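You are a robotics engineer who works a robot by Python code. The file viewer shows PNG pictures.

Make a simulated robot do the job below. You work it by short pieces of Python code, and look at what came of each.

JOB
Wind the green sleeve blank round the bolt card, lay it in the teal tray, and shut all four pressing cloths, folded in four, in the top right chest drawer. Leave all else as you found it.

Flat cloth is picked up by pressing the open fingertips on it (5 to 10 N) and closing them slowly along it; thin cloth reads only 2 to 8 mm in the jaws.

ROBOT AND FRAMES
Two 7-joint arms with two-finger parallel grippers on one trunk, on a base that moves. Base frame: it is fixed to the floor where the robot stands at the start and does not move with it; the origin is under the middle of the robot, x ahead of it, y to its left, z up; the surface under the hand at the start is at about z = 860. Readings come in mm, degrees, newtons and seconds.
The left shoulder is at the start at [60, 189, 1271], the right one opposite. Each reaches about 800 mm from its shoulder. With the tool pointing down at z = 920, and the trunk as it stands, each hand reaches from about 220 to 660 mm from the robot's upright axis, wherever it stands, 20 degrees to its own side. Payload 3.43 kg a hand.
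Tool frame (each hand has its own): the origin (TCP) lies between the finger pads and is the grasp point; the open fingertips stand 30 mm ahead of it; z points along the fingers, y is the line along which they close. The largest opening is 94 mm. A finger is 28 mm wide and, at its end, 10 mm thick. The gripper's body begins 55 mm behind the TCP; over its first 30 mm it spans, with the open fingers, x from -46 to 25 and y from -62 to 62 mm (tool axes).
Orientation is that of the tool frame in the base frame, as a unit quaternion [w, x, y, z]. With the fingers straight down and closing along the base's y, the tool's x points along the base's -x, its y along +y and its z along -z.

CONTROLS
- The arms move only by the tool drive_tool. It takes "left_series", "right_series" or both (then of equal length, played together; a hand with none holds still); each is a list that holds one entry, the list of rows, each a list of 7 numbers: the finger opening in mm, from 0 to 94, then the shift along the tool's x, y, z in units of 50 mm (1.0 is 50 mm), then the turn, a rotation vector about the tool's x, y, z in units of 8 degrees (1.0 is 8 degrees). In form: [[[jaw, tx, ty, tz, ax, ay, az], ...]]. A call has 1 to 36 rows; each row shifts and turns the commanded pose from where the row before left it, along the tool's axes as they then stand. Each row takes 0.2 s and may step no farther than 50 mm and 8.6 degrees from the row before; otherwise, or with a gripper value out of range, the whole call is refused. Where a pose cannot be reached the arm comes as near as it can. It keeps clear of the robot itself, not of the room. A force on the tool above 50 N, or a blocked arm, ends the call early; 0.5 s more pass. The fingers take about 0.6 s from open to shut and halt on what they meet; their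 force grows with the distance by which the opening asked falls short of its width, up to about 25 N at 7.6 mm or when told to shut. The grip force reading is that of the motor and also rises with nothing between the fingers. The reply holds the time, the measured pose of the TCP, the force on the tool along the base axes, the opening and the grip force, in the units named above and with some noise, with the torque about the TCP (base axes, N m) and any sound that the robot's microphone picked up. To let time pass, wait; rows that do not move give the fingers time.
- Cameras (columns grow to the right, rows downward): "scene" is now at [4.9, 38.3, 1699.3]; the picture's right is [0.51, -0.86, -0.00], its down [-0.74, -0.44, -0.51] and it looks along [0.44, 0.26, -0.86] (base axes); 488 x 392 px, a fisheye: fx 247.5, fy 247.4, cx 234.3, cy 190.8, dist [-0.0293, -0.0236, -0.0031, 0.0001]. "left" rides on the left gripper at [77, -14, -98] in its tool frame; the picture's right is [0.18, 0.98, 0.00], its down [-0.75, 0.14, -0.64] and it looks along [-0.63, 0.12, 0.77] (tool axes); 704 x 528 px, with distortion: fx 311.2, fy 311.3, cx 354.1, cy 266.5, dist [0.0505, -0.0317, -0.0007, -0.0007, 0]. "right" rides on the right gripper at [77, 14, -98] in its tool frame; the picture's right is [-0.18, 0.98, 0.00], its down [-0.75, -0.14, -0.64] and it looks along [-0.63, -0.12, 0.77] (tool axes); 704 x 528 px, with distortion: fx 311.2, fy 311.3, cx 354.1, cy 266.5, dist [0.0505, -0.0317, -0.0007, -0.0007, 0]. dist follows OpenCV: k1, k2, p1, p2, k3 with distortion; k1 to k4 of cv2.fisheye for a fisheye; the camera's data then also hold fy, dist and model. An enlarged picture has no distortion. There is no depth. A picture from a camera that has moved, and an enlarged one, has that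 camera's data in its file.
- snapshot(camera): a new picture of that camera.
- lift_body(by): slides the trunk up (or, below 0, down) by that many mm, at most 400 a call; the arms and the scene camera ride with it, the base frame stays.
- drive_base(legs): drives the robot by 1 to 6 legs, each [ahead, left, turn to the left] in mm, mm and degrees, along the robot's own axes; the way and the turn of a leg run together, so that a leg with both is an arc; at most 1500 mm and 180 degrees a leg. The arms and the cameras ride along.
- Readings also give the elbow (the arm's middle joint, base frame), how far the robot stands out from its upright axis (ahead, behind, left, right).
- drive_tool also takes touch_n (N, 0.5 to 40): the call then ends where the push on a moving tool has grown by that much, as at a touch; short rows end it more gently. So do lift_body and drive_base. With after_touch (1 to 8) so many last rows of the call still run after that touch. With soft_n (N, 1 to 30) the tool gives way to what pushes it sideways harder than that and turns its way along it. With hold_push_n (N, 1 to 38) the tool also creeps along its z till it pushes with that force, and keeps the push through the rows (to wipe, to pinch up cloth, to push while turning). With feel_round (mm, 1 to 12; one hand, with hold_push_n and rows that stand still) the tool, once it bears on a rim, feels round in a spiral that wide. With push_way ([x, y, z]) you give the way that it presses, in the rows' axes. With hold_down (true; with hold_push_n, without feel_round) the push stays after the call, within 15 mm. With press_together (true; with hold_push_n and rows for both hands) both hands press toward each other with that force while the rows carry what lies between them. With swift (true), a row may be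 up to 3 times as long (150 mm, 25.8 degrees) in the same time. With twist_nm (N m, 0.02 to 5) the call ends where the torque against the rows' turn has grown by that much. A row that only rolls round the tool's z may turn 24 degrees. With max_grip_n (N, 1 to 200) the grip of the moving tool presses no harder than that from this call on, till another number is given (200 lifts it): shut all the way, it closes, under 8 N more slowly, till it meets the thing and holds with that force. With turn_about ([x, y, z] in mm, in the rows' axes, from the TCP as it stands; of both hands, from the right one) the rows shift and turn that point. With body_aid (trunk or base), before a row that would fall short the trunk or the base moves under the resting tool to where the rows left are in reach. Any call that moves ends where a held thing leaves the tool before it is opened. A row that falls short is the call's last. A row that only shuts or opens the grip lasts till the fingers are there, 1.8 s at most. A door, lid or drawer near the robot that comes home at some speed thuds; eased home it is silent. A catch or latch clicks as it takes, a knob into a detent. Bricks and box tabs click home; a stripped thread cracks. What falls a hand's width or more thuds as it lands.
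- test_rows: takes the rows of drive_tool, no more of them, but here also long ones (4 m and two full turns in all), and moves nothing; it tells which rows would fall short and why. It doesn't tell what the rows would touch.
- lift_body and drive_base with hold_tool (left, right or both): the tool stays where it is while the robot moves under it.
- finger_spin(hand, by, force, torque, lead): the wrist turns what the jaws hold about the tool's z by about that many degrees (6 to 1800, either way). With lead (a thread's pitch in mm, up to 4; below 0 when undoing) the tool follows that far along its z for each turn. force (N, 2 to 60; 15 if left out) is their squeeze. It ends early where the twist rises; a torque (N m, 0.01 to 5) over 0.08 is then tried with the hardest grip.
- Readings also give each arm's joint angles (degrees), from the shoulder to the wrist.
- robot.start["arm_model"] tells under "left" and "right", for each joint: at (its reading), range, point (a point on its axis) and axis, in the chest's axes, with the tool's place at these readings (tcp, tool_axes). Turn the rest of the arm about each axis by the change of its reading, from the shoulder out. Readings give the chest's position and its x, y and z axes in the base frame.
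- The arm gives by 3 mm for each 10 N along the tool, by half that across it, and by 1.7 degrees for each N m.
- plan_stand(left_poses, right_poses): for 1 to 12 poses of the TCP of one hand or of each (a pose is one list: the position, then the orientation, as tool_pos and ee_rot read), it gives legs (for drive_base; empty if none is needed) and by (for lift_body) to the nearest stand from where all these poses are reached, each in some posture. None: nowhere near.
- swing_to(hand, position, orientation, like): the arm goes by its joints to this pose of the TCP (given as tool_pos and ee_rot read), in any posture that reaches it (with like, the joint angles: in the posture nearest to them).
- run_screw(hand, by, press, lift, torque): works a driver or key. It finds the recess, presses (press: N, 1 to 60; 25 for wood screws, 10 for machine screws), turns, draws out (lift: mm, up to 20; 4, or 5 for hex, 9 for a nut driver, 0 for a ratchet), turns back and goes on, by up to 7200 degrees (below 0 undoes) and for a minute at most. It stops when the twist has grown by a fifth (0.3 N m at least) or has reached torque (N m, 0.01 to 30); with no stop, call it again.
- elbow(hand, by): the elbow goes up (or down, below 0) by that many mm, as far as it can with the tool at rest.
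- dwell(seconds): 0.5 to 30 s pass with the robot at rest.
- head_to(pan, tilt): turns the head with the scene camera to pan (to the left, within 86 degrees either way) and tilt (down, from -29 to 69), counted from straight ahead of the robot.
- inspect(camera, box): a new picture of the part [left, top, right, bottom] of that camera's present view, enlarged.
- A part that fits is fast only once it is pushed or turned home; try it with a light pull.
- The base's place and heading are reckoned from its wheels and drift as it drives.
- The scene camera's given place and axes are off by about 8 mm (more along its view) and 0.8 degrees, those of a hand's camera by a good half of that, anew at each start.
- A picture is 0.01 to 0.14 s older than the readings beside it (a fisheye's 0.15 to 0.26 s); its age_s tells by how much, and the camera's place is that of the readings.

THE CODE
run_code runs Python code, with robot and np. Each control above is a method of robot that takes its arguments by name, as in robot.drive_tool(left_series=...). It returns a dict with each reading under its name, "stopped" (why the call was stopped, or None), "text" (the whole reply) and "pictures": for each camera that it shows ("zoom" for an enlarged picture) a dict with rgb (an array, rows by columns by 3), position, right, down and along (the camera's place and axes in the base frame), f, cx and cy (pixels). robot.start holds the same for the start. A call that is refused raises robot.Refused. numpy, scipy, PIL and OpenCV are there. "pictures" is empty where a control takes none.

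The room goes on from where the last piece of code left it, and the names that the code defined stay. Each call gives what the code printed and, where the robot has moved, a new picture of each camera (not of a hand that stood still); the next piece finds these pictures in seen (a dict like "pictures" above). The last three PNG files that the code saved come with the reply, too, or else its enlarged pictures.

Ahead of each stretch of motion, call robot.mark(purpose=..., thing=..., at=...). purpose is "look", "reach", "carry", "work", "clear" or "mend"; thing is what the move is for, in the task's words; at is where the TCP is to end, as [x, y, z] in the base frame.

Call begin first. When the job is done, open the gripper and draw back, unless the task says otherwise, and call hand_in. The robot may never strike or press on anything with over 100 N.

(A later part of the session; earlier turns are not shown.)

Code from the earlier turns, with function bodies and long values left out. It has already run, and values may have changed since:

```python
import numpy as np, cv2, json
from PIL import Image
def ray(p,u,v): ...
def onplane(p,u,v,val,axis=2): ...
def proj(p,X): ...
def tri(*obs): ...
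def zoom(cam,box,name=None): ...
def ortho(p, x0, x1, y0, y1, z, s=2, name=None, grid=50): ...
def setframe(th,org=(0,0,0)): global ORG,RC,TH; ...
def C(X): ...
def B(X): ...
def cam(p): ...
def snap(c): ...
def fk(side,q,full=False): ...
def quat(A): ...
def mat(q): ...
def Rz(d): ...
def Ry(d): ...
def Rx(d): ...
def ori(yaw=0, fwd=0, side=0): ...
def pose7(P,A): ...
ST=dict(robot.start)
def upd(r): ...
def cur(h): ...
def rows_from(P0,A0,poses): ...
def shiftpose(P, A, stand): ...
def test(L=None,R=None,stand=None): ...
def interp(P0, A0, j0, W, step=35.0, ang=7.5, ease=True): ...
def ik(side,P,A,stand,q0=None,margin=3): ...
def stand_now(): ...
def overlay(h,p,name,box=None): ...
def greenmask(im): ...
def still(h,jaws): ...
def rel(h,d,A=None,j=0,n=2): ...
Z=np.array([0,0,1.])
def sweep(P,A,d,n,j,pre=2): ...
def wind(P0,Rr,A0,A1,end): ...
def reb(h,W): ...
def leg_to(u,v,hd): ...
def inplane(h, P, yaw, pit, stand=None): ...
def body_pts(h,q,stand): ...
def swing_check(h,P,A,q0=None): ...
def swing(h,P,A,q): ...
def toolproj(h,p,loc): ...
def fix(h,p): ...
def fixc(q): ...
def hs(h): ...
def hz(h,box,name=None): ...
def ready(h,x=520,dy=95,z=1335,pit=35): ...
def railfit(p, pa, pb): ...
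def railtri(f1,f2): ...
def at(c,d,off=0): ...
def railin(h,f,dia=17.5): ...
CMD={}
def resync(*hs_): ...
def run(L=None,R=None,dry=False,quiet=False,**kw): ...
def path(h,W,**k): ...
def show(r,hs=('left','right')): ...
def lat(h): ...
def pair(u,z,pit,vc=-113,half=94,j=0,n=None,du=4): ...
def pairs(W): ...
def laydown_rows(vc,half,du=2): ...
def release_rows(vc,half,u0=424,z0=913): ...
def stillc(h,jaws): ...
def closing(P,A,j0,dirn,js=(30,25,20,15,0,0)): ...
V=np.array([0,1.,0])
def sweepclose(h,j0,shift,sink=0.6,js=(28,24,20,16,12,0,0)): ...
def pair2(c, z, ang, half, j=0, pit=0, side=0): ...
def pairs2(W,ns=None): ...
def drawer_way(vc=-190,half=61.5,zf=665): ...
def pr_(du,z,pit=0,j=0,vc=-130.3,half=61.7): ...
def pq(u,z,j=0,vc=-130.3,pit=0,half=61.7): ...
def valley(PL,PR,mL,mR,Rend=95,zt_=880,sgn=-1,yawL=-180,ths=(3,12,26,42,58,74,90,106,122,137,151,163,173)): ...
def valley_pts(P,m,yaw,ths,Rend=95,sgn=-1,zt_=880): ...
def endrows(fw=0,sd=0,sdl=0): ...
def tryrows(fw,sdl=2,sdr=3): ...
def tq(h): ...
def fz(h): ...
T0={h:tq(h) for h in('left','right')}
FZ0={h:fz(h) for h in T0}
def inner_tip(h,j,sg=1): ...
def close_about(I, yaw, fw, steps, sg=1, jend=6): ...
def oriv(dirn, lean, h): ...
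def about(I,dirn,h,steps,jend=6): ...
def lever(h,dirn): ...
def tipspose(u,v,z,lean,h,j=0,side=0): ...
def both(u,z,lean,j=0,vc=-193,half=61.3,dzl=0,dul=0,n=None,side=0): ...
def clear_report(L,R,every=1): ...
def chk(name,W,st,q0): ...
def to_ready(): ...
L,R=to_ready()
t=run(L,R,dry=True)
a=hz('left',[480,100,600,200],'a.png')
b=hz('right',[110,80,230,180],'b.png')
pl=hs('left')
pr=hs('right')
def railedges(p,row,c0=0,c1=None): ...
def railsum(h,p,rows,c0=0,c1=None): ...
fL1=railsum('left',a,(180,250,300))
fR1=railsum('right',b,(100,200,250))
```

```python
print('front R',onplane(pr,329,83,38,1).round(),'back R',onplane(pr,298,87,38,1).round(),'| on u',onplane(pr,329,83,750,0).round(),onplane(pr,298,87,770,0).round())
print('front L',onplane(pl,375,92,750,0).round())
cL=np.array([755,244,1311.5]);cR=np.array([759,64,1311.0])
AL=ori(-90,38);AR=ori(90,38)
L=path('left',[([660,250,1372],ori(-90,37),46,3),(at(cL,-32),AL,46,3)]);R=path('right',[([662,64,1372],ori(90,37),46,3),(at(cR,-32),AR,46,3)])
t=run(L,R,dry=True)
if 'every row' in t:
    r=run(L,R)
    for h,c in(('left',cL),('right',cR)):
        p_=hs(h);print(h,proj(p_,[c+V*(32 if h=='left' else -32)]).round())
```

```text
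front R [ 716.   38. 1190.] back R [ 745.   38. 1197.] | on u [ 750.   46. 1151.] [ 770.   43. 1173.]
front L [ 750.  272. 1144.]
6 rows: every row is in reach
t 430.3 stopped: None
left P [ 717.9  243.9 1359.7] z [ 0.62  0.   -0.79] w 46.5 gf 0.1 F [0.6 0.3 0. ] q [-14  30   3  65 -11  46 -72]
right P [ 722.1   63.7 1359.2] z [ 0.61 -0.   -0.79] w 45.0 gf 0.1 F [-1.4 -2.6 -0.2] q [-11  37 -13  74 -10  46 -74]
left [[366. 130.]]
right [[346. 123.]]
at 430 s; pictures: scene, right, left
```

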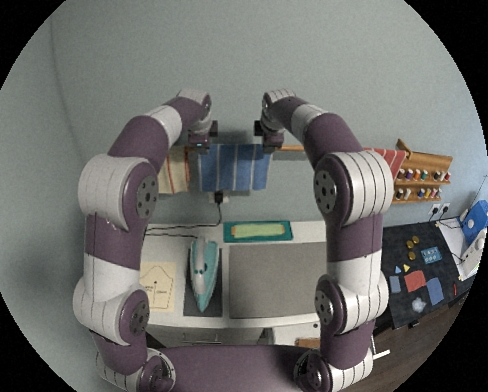

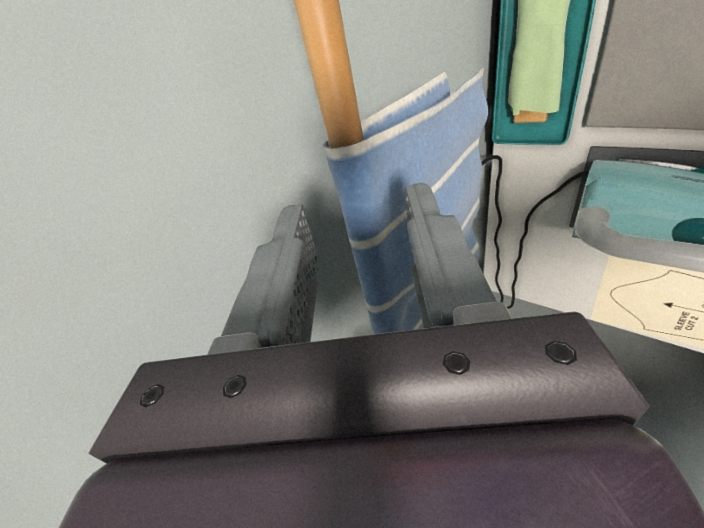

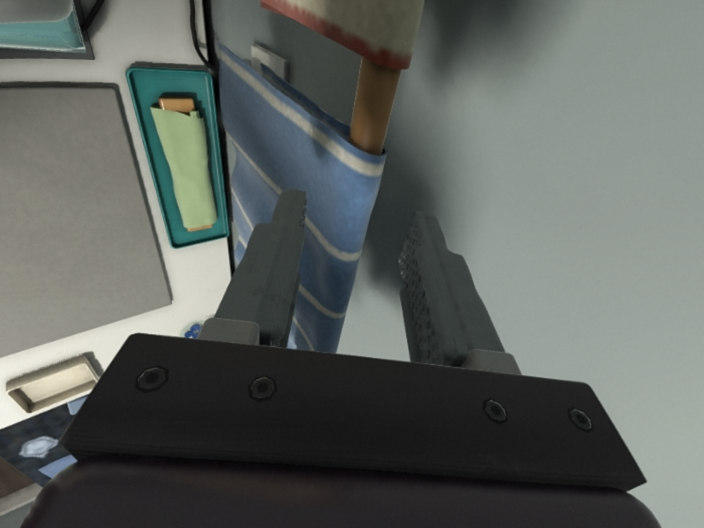

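```python
a2=hz('left',[320,70,430,180],'a.png');b2=hz('right',[290,70,400,180],'b.png')
pl2=hs('left');pr2=hs('right')
fL2=railsum('left',a2,(180,250,300),200);fR2=railsum('right',b2,(150,220,280))
print('L',railtri(fL1[1],fL2[1]),'R',railtri(fR1[1],fR2[1]))
print('front R',tri((pr,329,83),(pr2,483,69)),'back R',tri((pr,298,87),(pr2,445,72)),'front L',tri((pl,375,92),(pl2,219,45)))
print('edges',onplane(pl2,368,152,749,0).round(),onplane(pr2,345,146,753,0).round())
```

```text
left 180 ((np.float64(248.5), 180), (np.float64(433.5), 180)) by dia [ 756.8  243.9 1311.1] by z: u 756.9 dia 17.5
left 250 ((np.float64(236.5), 250), (np.float64(416.5), 250)) by dia [ 756.8  243.9 1311.1] by z: u 756.9 dia 17.5
left 300 ((np.float64(229.5), 300), (np.float64(405.5), 300)) by dia [ 757.1  243.9 1310.9] by z: u 757.1 dia 17.5
right 150 ((np.float64(223.5), 150), (np.float64(409.5), 150)) by dia [ 761.5   63.7 1311.3] by z: u 761.8 dia 17.5
right 220 ((np.float64(240.5), 220), (np.float64(422.5), 220)) by dia [ 760.9   63.7 1311.9] by z: u 761.7 dia 17.6
right 280 ((np.float64(255.5), 280), (np.float64(433.5), 280)) by dia [ 760.6   63.7 1312.1] by z: u 761.6 dia 17.7
L (array([ 757.4, 1310.4]), np.float64(17.9), np.float64(17.6)) R (array([ 763.5, 1309.1]), np.float64(18.0), np.float64(17.9))
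front R (array([ 757.4,   48.4, 1142.4]), [0.4, 0.4]) back R (array([ 779.4,   44.8, 1163.3]), [0.4, 0.4]) front L (array([ 746.2,  275.7, 1148.9]), [2.4, 2.4])
edges [ 749.  270. 1322.] [ 753.   39. 1322.]
at 430 s; pictures: a.png, b.png
```

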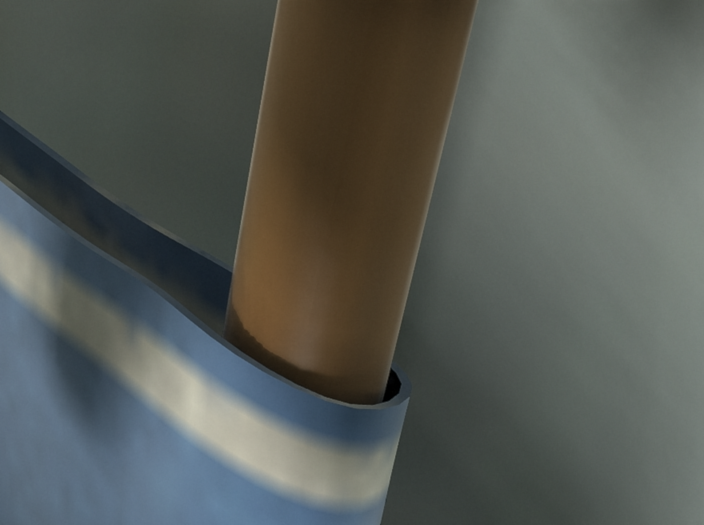

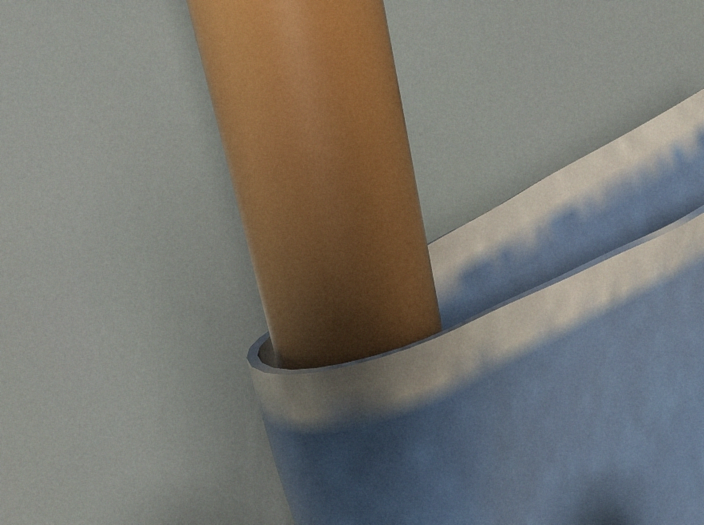

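```python
F0={h:fz(h) for h in('left','right')}
cL=np.array([757,246,1310.9]);cR=np.array([761.8,63,1311.0])
r=run(path('left',[(at(cL,9),AL,46,3)]),path('right',[(at(cR,9),AR,46,3)]),quiet=True)
print('in',lat('left'),lat('right'))
r=run([(at(cL,9),AL,0)]*2,[(at(cR,9),AR,0)]*2,max_grip_n=4)
print(lat('left'),lat('right'))
a=hz('left',[290,120,450,250],'a.png');b=hz('right',[270,120,430,250],'b.png')
```

```text
in (-0.15502889514834614, -0.005779974034638073) (0.35524027301276306, 0.1031613452605797)
t 434.5 stopped: None
left P [ 743.7  245.6 1328. ] z [ 0.61  0.   -0.79] w 21.8 gf 5.2 F [-1.   0.4  0. ] q [-13  35   3  60 -11  44 -72]
right P [ 748.4   63.  1326.9] z [ 0.61 -0.   -0.79] w 21.0 gf 6.0 F [-4.1 -2.5 -0.5] q [-10  42 -12  69 -10  43 -74]
(1.2660326544215552, -0.9891331155877073) (2.3477520022608758, -1.453559429447015)
at 435 s; pictures: scene, right, left, a.png, b.png
```

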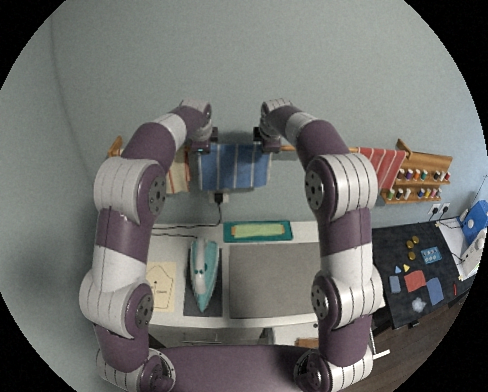

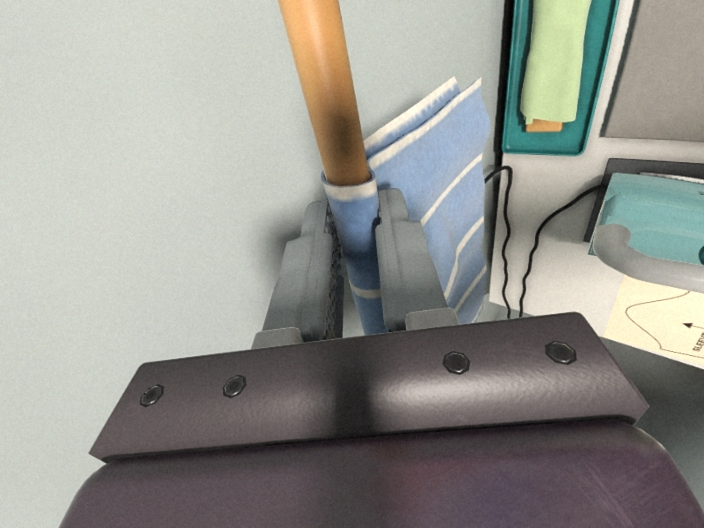

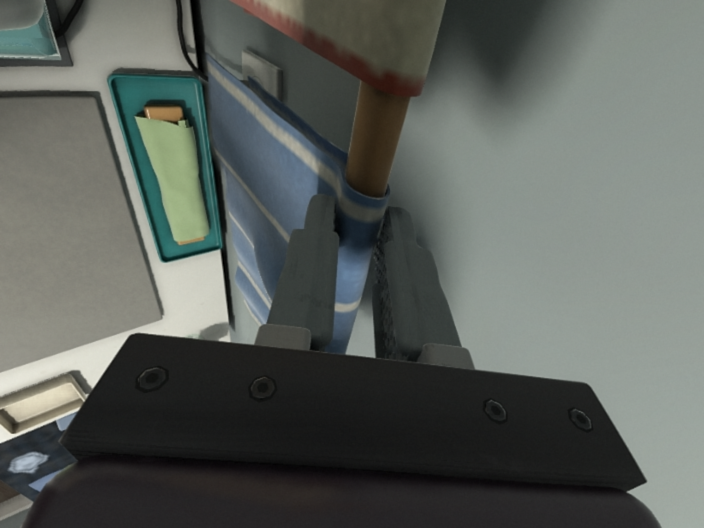

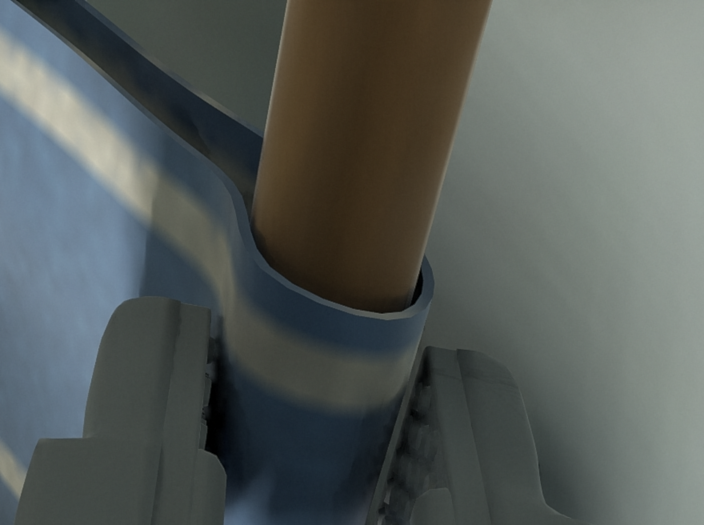

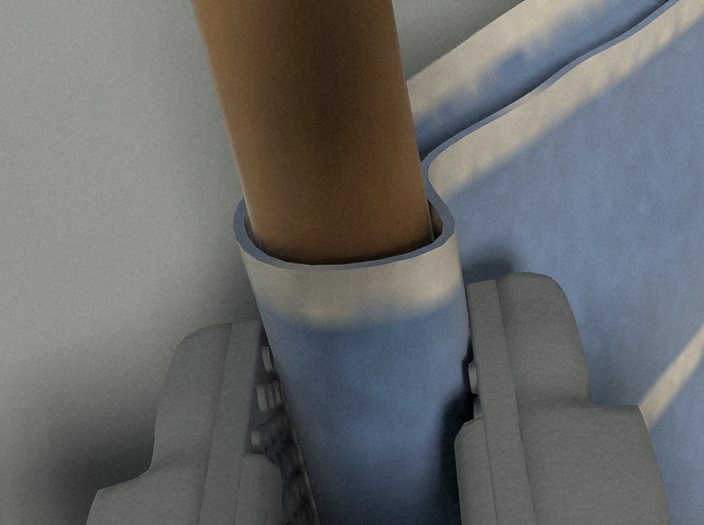

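```python
off={'left':0.33*lat('left')[0],'right':0.33*lat('right')[0]}
r=run([(at(cL,9,off['left']),AL,0)]*2,[(at(cR,9,off['right']),AR,0)]*2,max_grip_n=16)
print(off,lat('left'),lat('right'))
```

```text
t 435.9 stopped: None
left P [ 743.5  245.6 1328.2] z [ 0.61  0.   -0.79] w 21.0 gf 14.7 F [-1.   0.3  1.2] q [-13  36   3  60 -11  44 -72]
right P [ 748.3   63.  1326.8] z [ 0.62 -0.   -0.79] w 20.5 gf 14.6 F [-2.  -2.8 -0.4] q [-10  42 -12  70 -10  42 -74]
{'left': 0.41779077595911324, 'right': 0.774758160746089} (0.466543466047975, -1.8873255622510021) (0.6511414511268234, -0.2549238135735976)
at 436 s; pictures: scene
```

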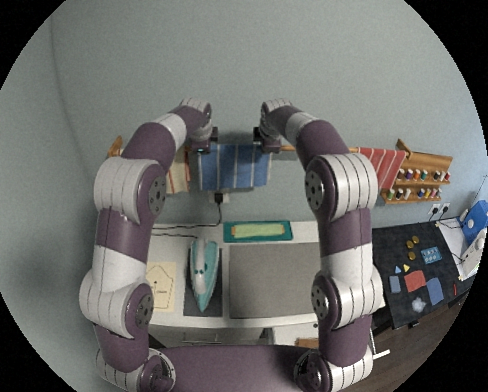

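```python
off={h:off[h]+0.33*lat(h)[0] for h in off}
ds=(7,5,3,2,2)
r=run([(at(cL,d,off['left']),AL,0) for d in ds],[(at(cR,d,off['right']),AR,0) for d in ds],max_grip_n=16)
print(lat('left'),lat('right'))
a=hz('left',[290,120,450,250],'a.png');b=hz('right',[270,120,430,250],'b.png')
```

```text
t 438.3 stopped: None
left P [ 735.3  245.3 1335.8] z [ 0.62  0.   -0.79] w 4.5 gf 14.3 F [-4.2  0.1  3.3] q [-13  34   3  61 -11  45 -72]
right P [ 740.6   62.4 1336.5] z [ 0.62 -0.   -0.78] w 10.2 gf 13.9 F [-6.1 -3.1  3.8] q [-10  41 -12  70 -10  43 -74]
(1.710558917990392, -5.524195205658286) (1.2516677969126309, -6.053982919179483)
at 439 s; pictures: scene, right, left, a.png, b.png
```

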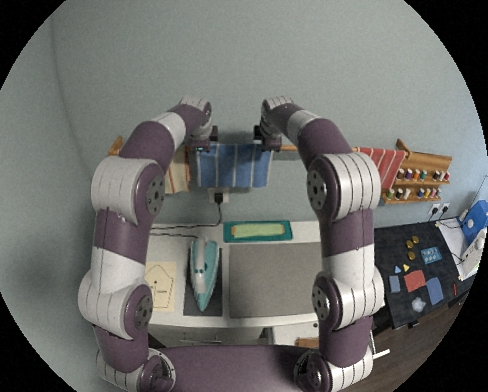

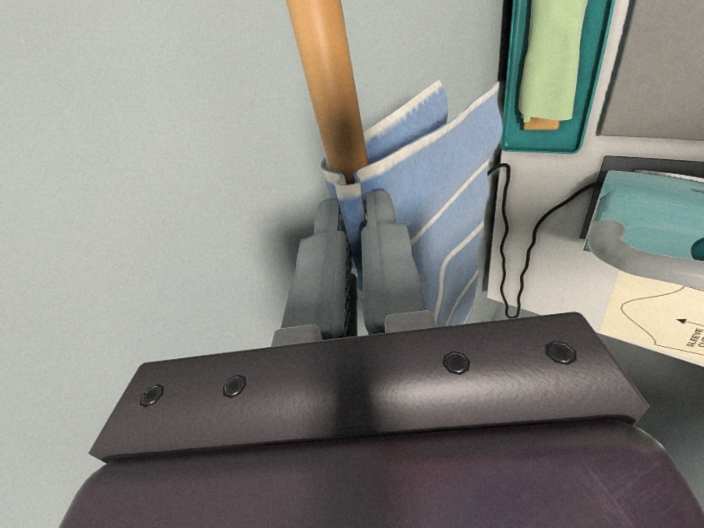

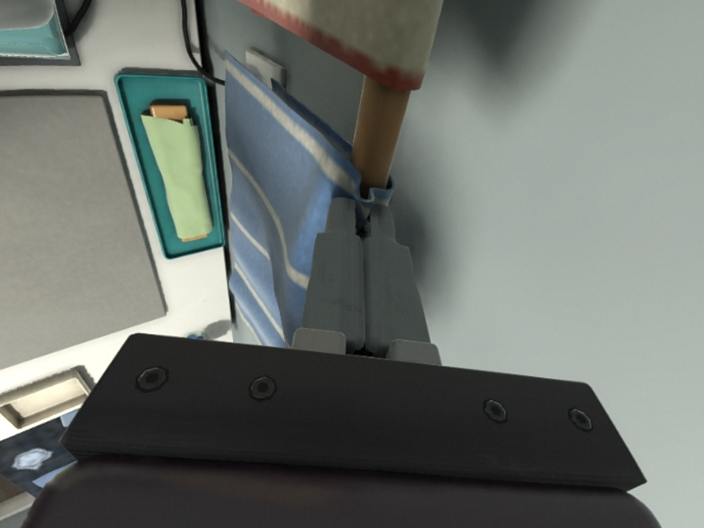

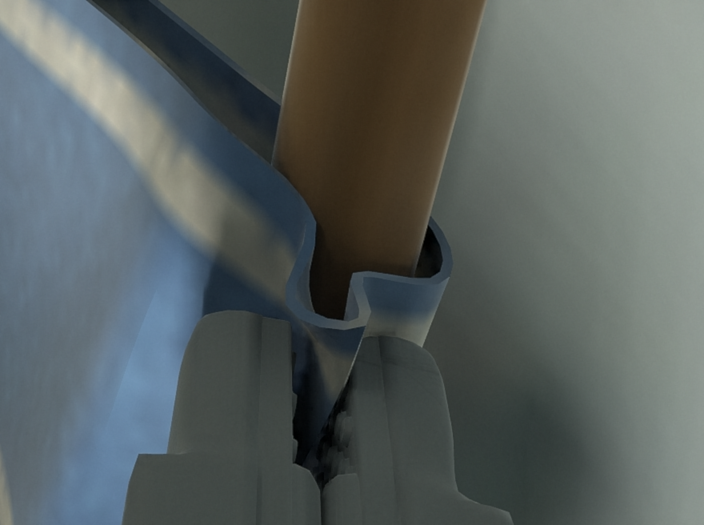

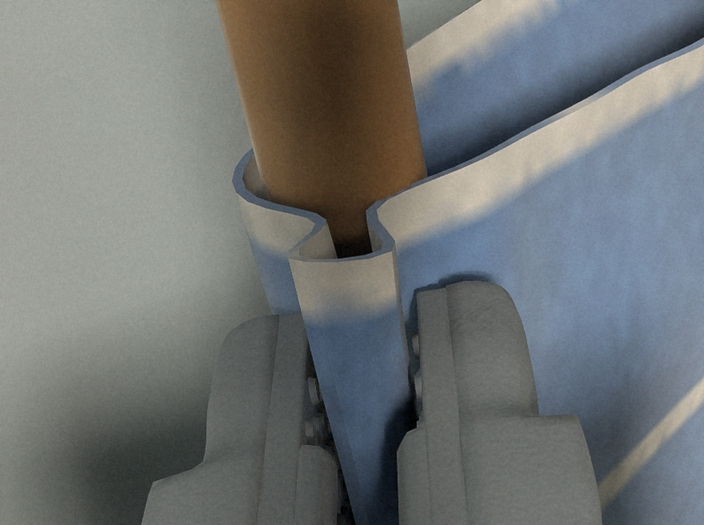

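```python
robot.mark(purpose='carry',thing='blue pressing cloth',at=list(B([530,-206,914])))
L=[(at(cL,d,off['left']),AL,0) for d in(-3,-8,-14)];R=[(at(cR,d,off['right']),AR,0) for d in(-3,-8,-14)]
W=[pair(700,1385,42,154.5,90.7,n=2),pair(650,1415,44,154.5,90.7,n=3),pair(615,1420,44,154.5,90.7,n=2),pair(590,1395,40,154.5,90.7,n=2)]
L+=interp(L[-1][0],AL,0,[w[0] for w in W]);R+=interp(R[-1][0],AR,0,[w[1] for w in W])
t=run(L,R,dry=True)
if 'every row' in t: r=run(L,R,max_grip_n=200)
```

```text
12 rows: every row is in reach
t 442.1 stopped: None
left P [ 589.6  244.9 1395. ] z [ 0.64  0.   -0.77] w 2.5 gf 25.8 F [0.6 0.4 0.2] q [-18   1   9  92 -18  41 -62]
right P [ 593.9   63.8 1394.6] z [ 0.64  0.   -0.77] w 8.5 gf 24.6 F [-1.4 -3.  -0.7] q [-16  10  -9 102 -16  38 -65]
at 442 s; pictures: scene, right, left
```

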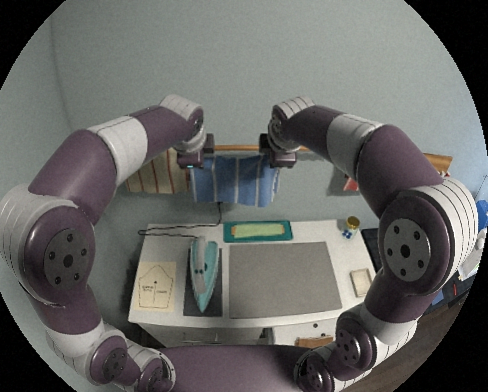

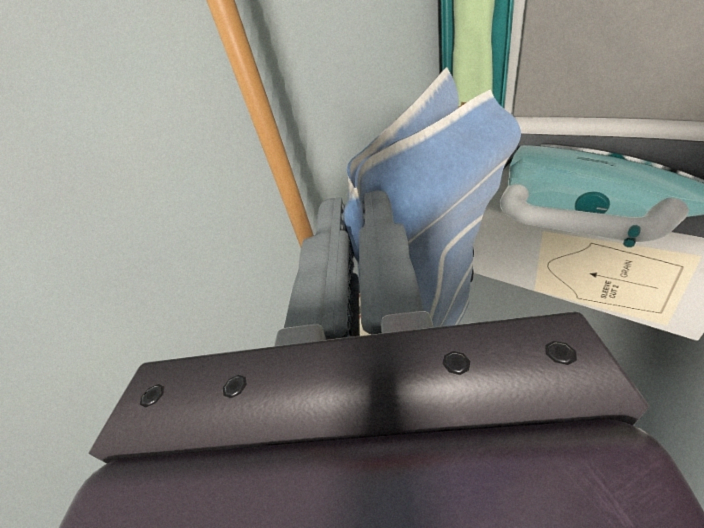

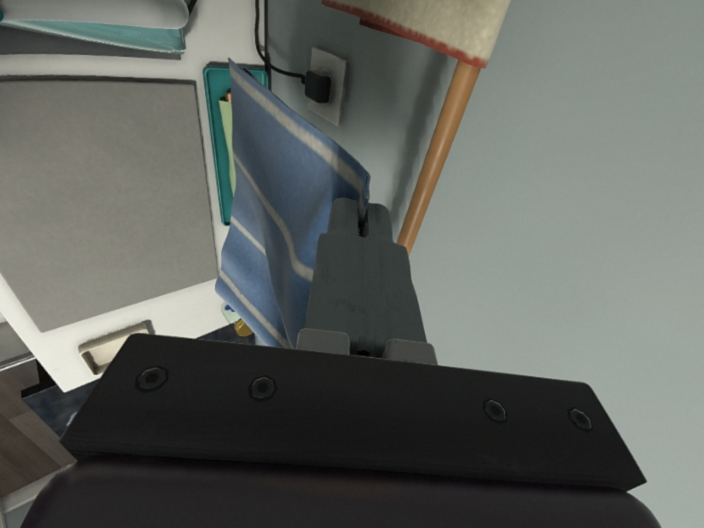

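```python
st=stand_now()
r=upd(robot.drive_base(legs=[[0,-204,0]]));resync();show(r);print(stand_now())
def tp(c,zt_,ang,half,pit,j=0):
    # pair given by its fingertips' middle; ang 90: side by side, 180: right hand far
    d=np.array([np.cos(np.radians(ang)),np.sin(np.radians(ang)),0]);c=np.array([c[0],c[1],zt_],float)
    AL_,AR_=ori(-180+ang,pit),ori(ang,pit)
    return (c+d*half-30*AL_[:,2],AL_,j),(c-d*half-30*AR_[:,2],AR_,j)
def turn_and_lay(half,uc=524,v0=-25,Lh=164):
    W=[tp((590,-45),1300,96,half,28),tp((555,-30),1210,120,half,16),tp((535,v0+8),1130,153,half,11),tp((uc+2,v0+8),877+Lh+30,180,half,9)]
    ns=[3,5,5,4]
    z0=877+Lh
    W+=[tp((uc,v0-4),z0-4,180,half,7),tp((uc,v0-42),z0-42,180,half,4),tp((uc,v0-104),z0-94,180,half,1),tp((uc,v0-156),905,177,half,0),tp((uc,v0-182),884,176,half,0)]
    W[-2]=tuple((w0[0],w1[1],0) for w0,w1 in zip(tp((uc,v0-156),905,180,half,0),W[-2]));W[-1]=tuple((w0[0],w1[1],0) for w0,w1 in zip(tp((uc,v0-182),884,180,half,0),W[-1]))
    ns+=[2,2,3,3,2]
    return pairs2(W,ns)
HF=90.3
L,R=turn_and_lay(HF)
print(len(L));t=run(L,R,dry=True)
```

```text
t 447.4 stopped: None
left P [ 590.9   32.6 1395.1] z [ 0.64  0.   -0.77] w 2.5 gf 24.9 F [ 0.6  0.2 -0.3] q [-18   1   9  92 -18  41 -62]
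right P [ 595.4 -148.8 1394.4] z [ 0.64  0.01 -0.77] w 8.5 gf 25.0 F [-1.6 -2.9 -0.3] q [-15  10  -9 102 -16  38 -65]
(np.float64(82.4), np.float64(-48.0), np.float64(0.6), 1266.2)
29
29 rows: every row is in reach
at 448 s; pictures: scene, right, left
```

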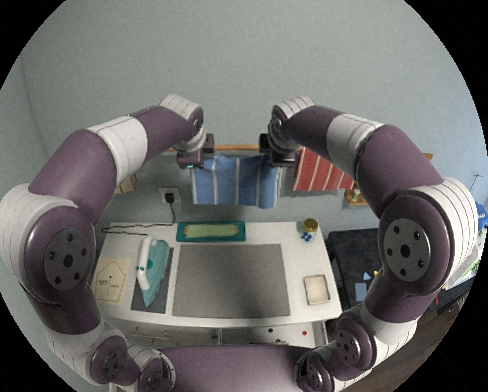

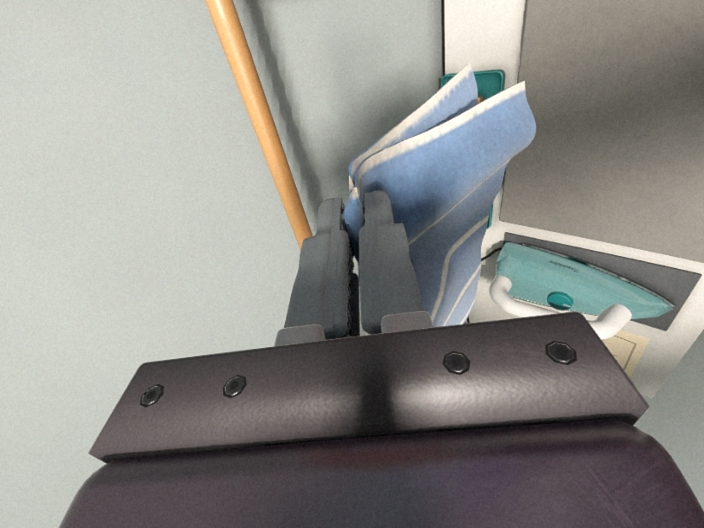

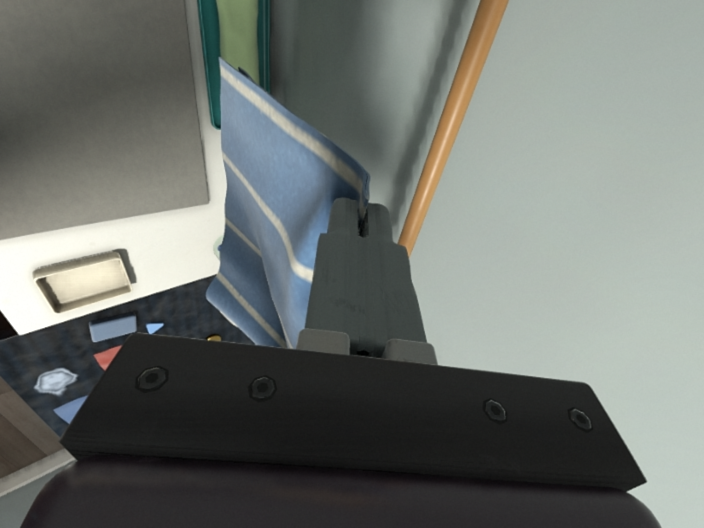

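```python
pl=hs('left');pr=hs('right');print('mat corners',onplane(pl,211,203,877).round(),onplane(pr,504,223,877).round())
HF=89.5
L,R=turn_and_lay(HF)
r=run(L[:17],R[:17])
pl=hs('left');pr=hs('right')
p=cam(zoom('scene',[180,225,290,320],'b.png'))
```

```text
mat corners [ 709. -248.  877.] [696. 182. 877.]
t 451.9 stopped: None
left P [ 431.8  -15.3 1100.4] z [ 0.16 -0.   -0.99] w 2.5 gf 25.2 F [0.3 0.  0. ] q [-31   5  35 112 -12  21  42]
right P [ 611.1  -15.7 1100.4] z [ 0.16 -0.   -0.99] w 2.5 gf 24.9 F [-0.4 -0.4 -0.5] q [ -27   48    1   81   -7   42 -148]
at 454 s; pictures: scene, right, left, b.png
```

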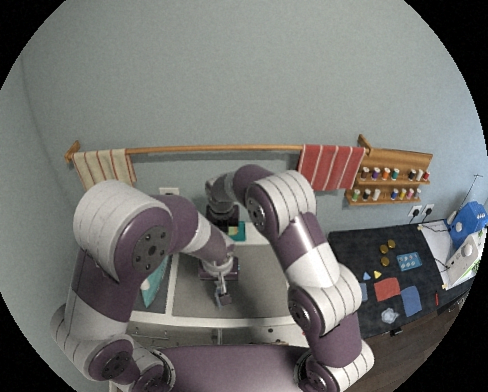

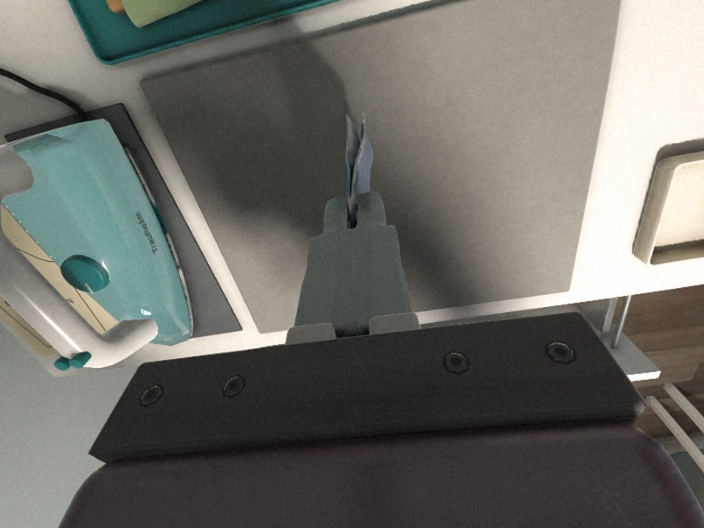

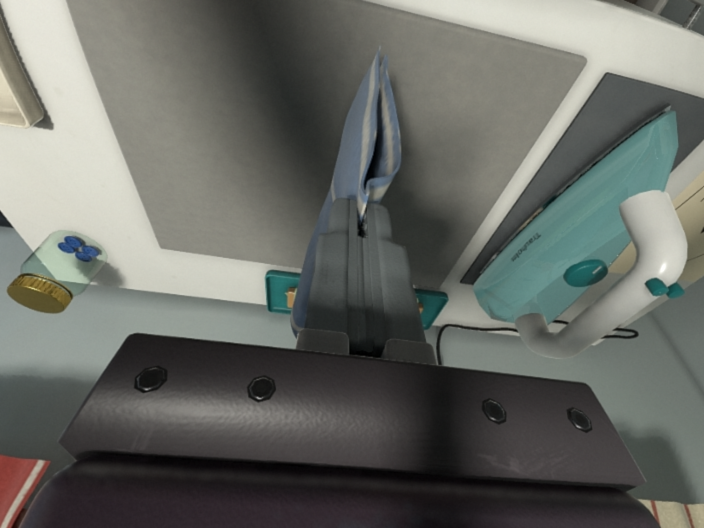

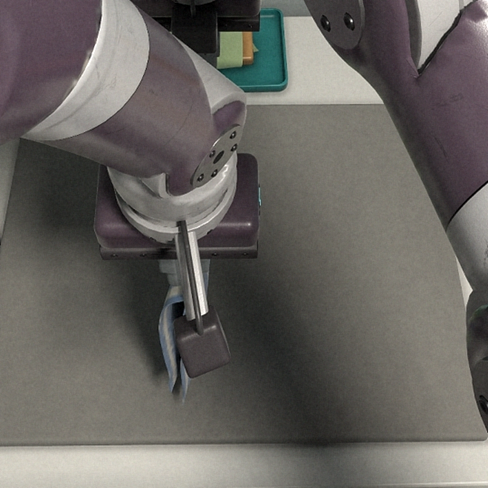

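```python
print('mat front-left',onplane(pl,587,58,877).round(),'front-right (right cam)',onplane(pr,570,291,877).round(),'far-left',onplane(pr,139,80,877).round())
r=run(L[17:],R[17:])
pl=hs('left');pr=hs('right')
o1=ortho(pl,380,680,-260,0,881,1.9,None,20);o2=ortho(pr,380,680,-260,0,881,1.9,None,20)
Image.fromarray(np.hstack([o1,o2])).save('c.png')
```

```text
mat front-left [389. 166. 877.] front-right (right cam) [ 392. -242.  877.] far-left [704. 177. 877.]
t 456.6 stopped: None
left P [ 434.4 -206.1  914.2] z [-0.  0. -1.] w 2.5 gf 24.8 F [0.2 0.4 1.3] q [-50  56  28  67   0  29  45]
right P [ 614.5 -205.8  916.5] z [ 0.01  0.   -1.  ] w 2.5 gf 25.3 F [0.4 3.2 4.8] q [  -4   66    9   75    0   30 -172]
at 457 s; pictures: scene, right, left, c.png
```

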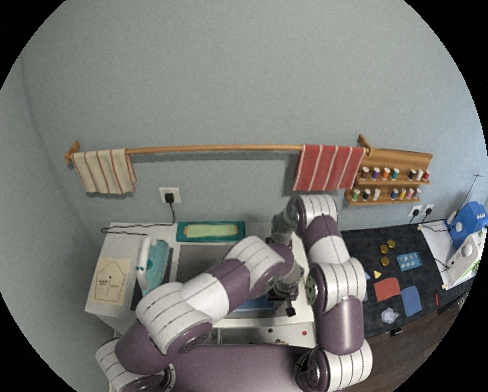

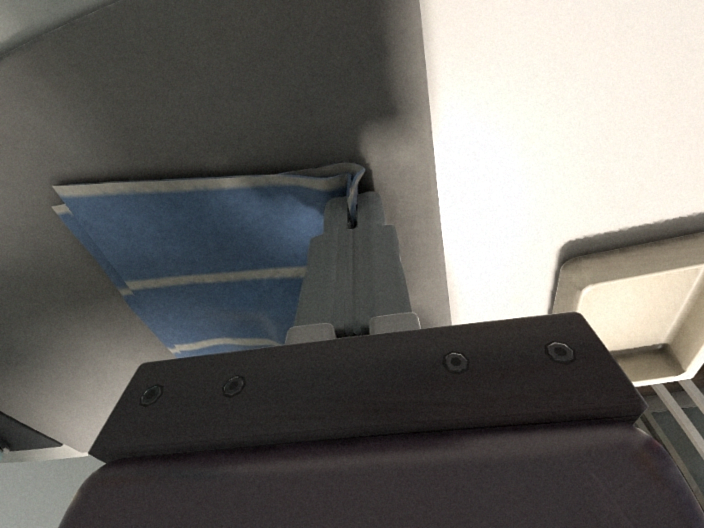

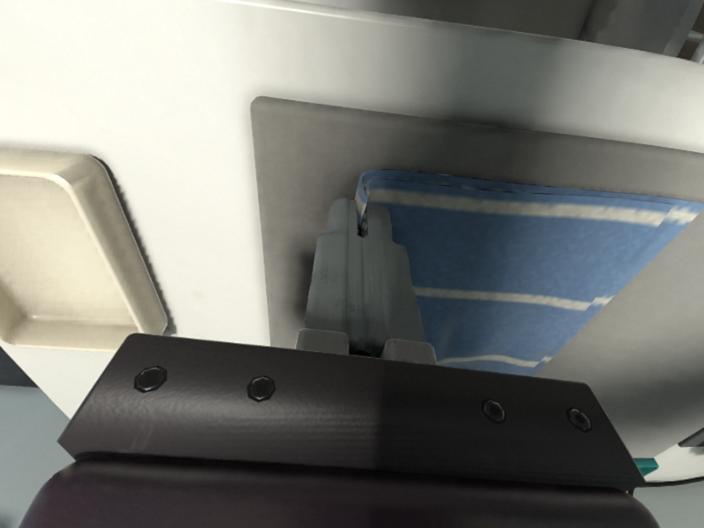

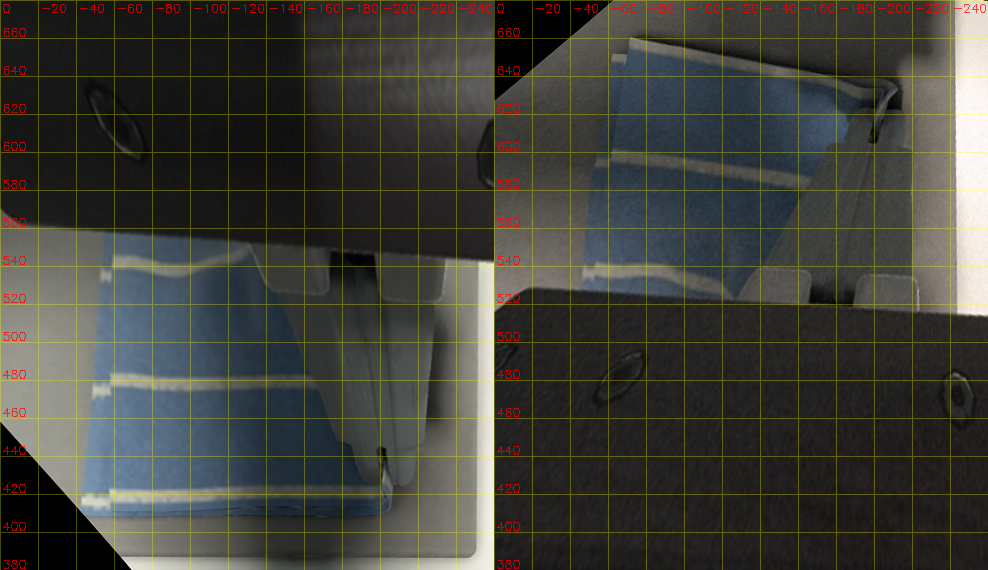

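```python
robot.mark(purpose='reach',thing='blue pressing cloth',at=list(B([635,-135,908])))
def nfp(v,z,j,yaw,uL=434.5,uR=613.5): return (np.array([uL,v,z]),ori(yaw-180),j),(np.array([uR,v,z]),ori(yaw),j)
S=[nfp(-211,913,16,174),nfp(-221,912,20,172),nfp(-232,912.5,24,170),nfp(-236,935,28,168)]
W=[pair2((530,-215),965,155,84,32),pair2((565,-160),975,120,70,36),pair2((598,-128),965,90,62,36)]
L=[s[0] for s in S];R=[s[1] for s in S]
L+=interp(L[-1][0],L[-1][1],28,[w[0]+(n,) for w,n in zip(W,(2,5,4))]);R+=interp(R[-1][0],R[-1][1],28,[w[1]+(n,) for w,n in zip(W,(2,5,4))])
t=run(L,R,dry=True)
if 'every row' in t:
    r=run(L,R)
    r=upd(robot.drive_base(legs=[[0,-65,0]],hold_tool='both'));resync();show(r);print(stand_now())
    pl=hs('left');pr=hs('right')
    o1=ortho(pl,380,680,-260,0,881,1.9,None,20);o2=ortho(pr,380,680,-260,0,881,1.9,None,20)
    Image.fromarray(np.hstack([o1,o2])).save('c.png')
```

```text
15 rows: every row is in reach
t 460.3 stopped: None
left P [597.5 -64.5 965.6] z [-0.  0. -1.] w 34.5 gf 0.1 F [0.3 0.  0.4] q [-24  57  21  60   0  42 -66]
right P [ 598.4 -188.5  965. ] z [ 0.01 -0.   -1.  ] w 34.5 gf 0.0 F [-0.6  0.7 -0.7] q [ -6  56  11  82   0  30 -83]
t 462.4 stopped: None
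left P [597.8 -64.1 965.2] z [-0.  0. -1.] w 34.5 gf 0.0 F [ 0.2  0.3 -0.1] q [-17  52  24  66   0  37 -73]
right P [ 599.2 -188.9  965.5] z [ 0.01 -0.   -1.  ] w 34.5 gf 0.0 F [-0.3  0.6 -0.4] q [-14  57  10  79   0  32 -76]
(np.float64(81.6), np.float64(-113.2), np.float64(0.4), 1266.5)
at 462 s; pictures: scene, right, left, c.png
```

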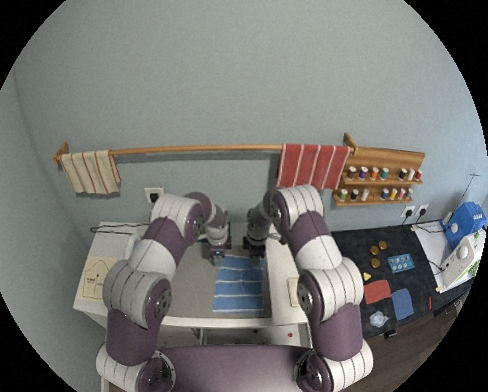

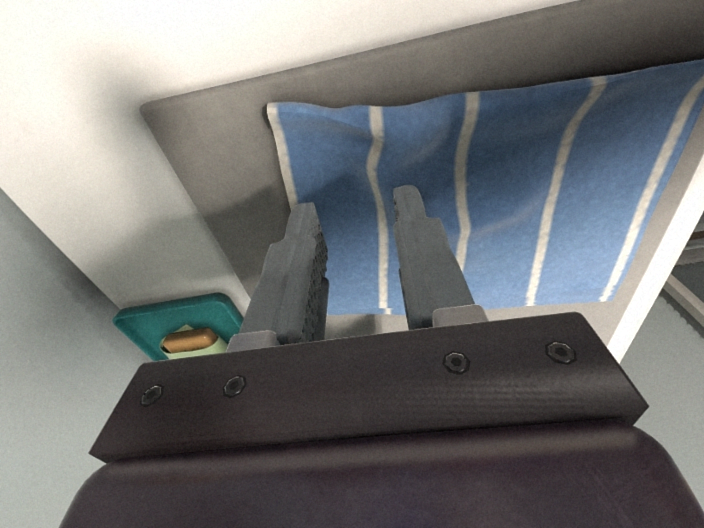

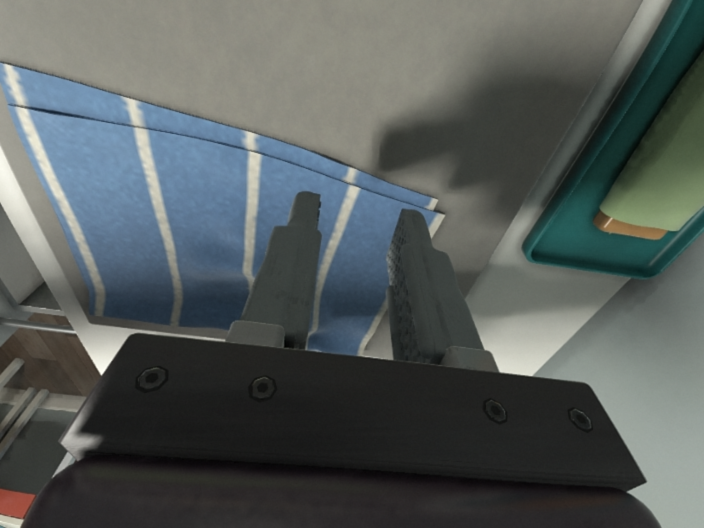

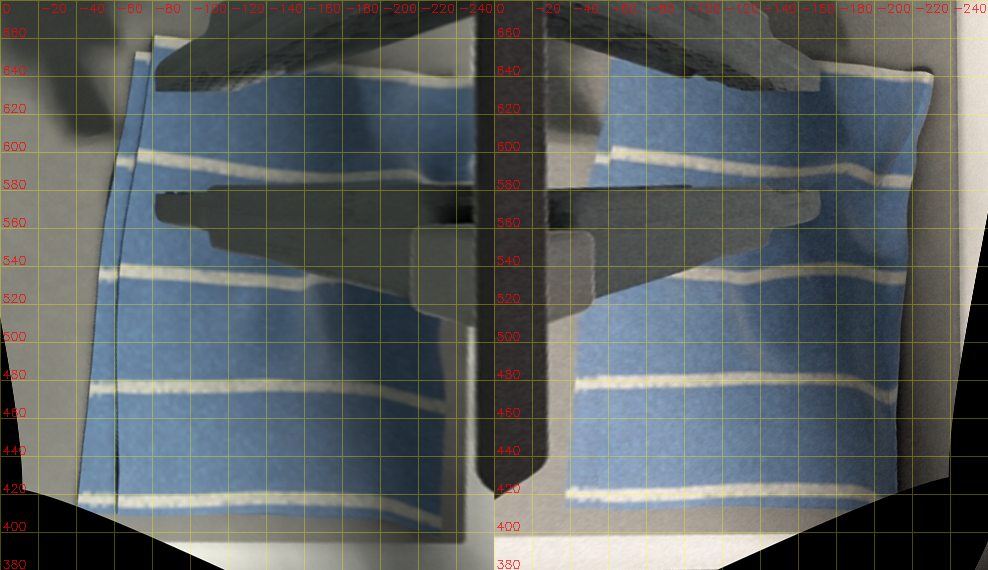

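```python
dn=np.array([np.cos(np.radians(-5)),np.sin(np.radians(-5)),0])
IL=np.array([625.5,-93,879]);IR=np.array([616,-214,879])
WL=about(IL,dn,'left',[(36,2,28),(36,3,7)]);WR=about(IR,dn,'right',[(30,2,28),(30,3,7)])
L=path('left',[WL[0]+(2,),WL[1]+(2,)]);R=path('right',[WR[0]+(2,),WR[1]+(2,)])
t=run(L,R,dry=True)
if 'every row' in t:
    r=run(L,R)
    pl=hs('left');pr=hs('right')
    o1=ortho(pl,590,690,-140,-40,880,4.5,None,10);o2=ortho(pr,590,690,-270,-170,881,4.5,None,10)
    Image.fromarray(np.hstack([o1,o2])).save('c.png')
```

```text
4 rows: every row is in reach
t 463.7 stopped: None
left P [645.  -95.5 914.6] z [-0.05  0.01 -1.  ] w 34.5 gf 0.0 F [ 0.2 -0.1  0. ] q [-19  77  11  42   1  52 -77]
right P [ 633.1 -215.8  915.5] z [-0.05  0.   -1.  ] w 29.5 gf 0.0 F [-0.4  0.4  0.7] q [-10  72   6  63   1  41 -76]
at 464 s; pictures: scene, right, left, c.png
```

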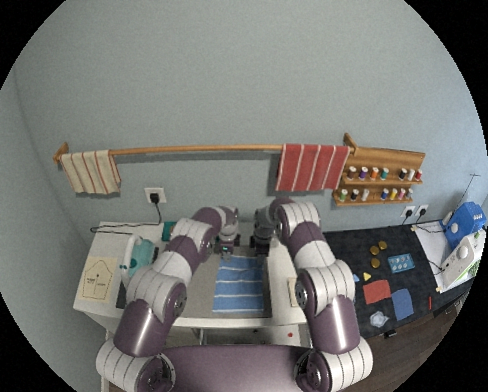

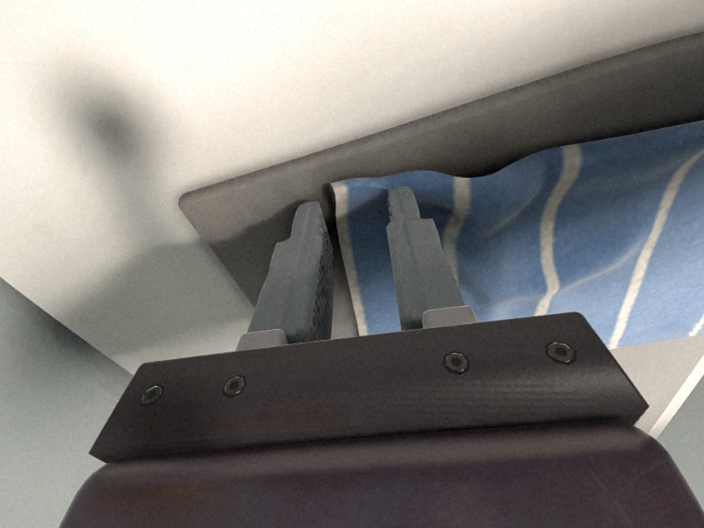

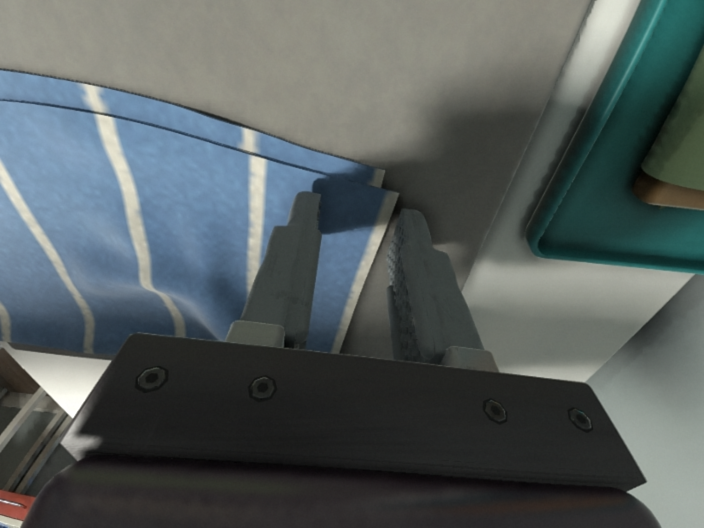

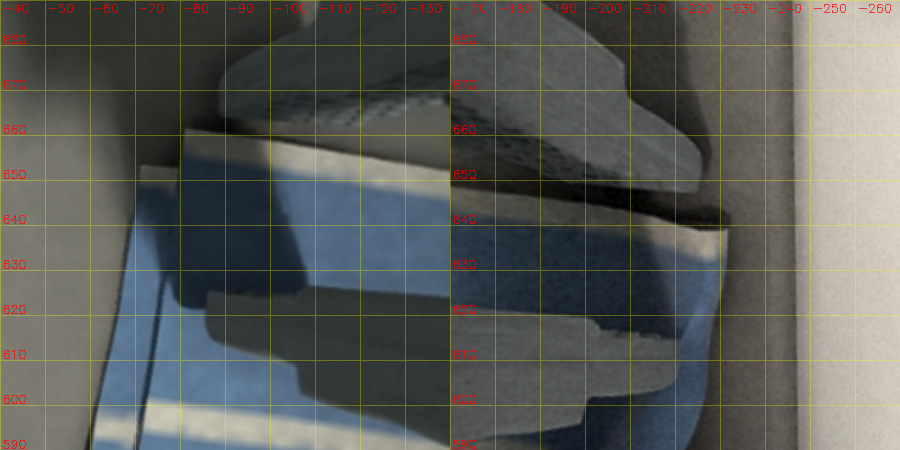

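```python
for h in T0: T0[h]=tq(h);FZ0[h]=fz(h)
WL=about(IL+dn*1.0,dn,'left',[(35,3,1)]);WR=about(IR,dn,'right',[(30,3,1)])
r=run(WL,WR,quiet=True)
r=run([(CMD['left'][0],WL[0][1],35)]*5,[(CMD['right'][0],WR[0][1],30)]*5,hold_push_n=7)
print(lever('left',dn),lever('right',dn))
def innerpt(h,dirn):
    P,A=cur(h);y=A[:,1]*np.sign(A[:,1]@dirn);return P+30*A[:,2]-y*ST[h+'_width']/2
print(innerpt('left',dn),innerpt('right',dn))
```

```text
t 465.7 stopped: None
left P [645.  -95.3 906.2] z [-0.05  0.01 -1.  ] w 34.2 gf 0.0 F [-1.8  1.6  8.6] q [-19  80  10  40   1  53 -77]
right P [ 631.8 -216.2  907.1] z [-0.05  0.   -1.  ] w 29.5 gf 0.0 F [-1.2  0.3  6.7] q [-10  74   6  62   1  41 -76]
(np.float64(5.8), array([-2. ,  1.7,  8.6])) (np.float64(4.2), array([-0.7, -0.1,  6. ]))
[626.49402126 -93.6341043  877.08287657] [ 615.64326123 -214.77621687  877.84511339]
at 466 s; pictures: scene, right, left
```

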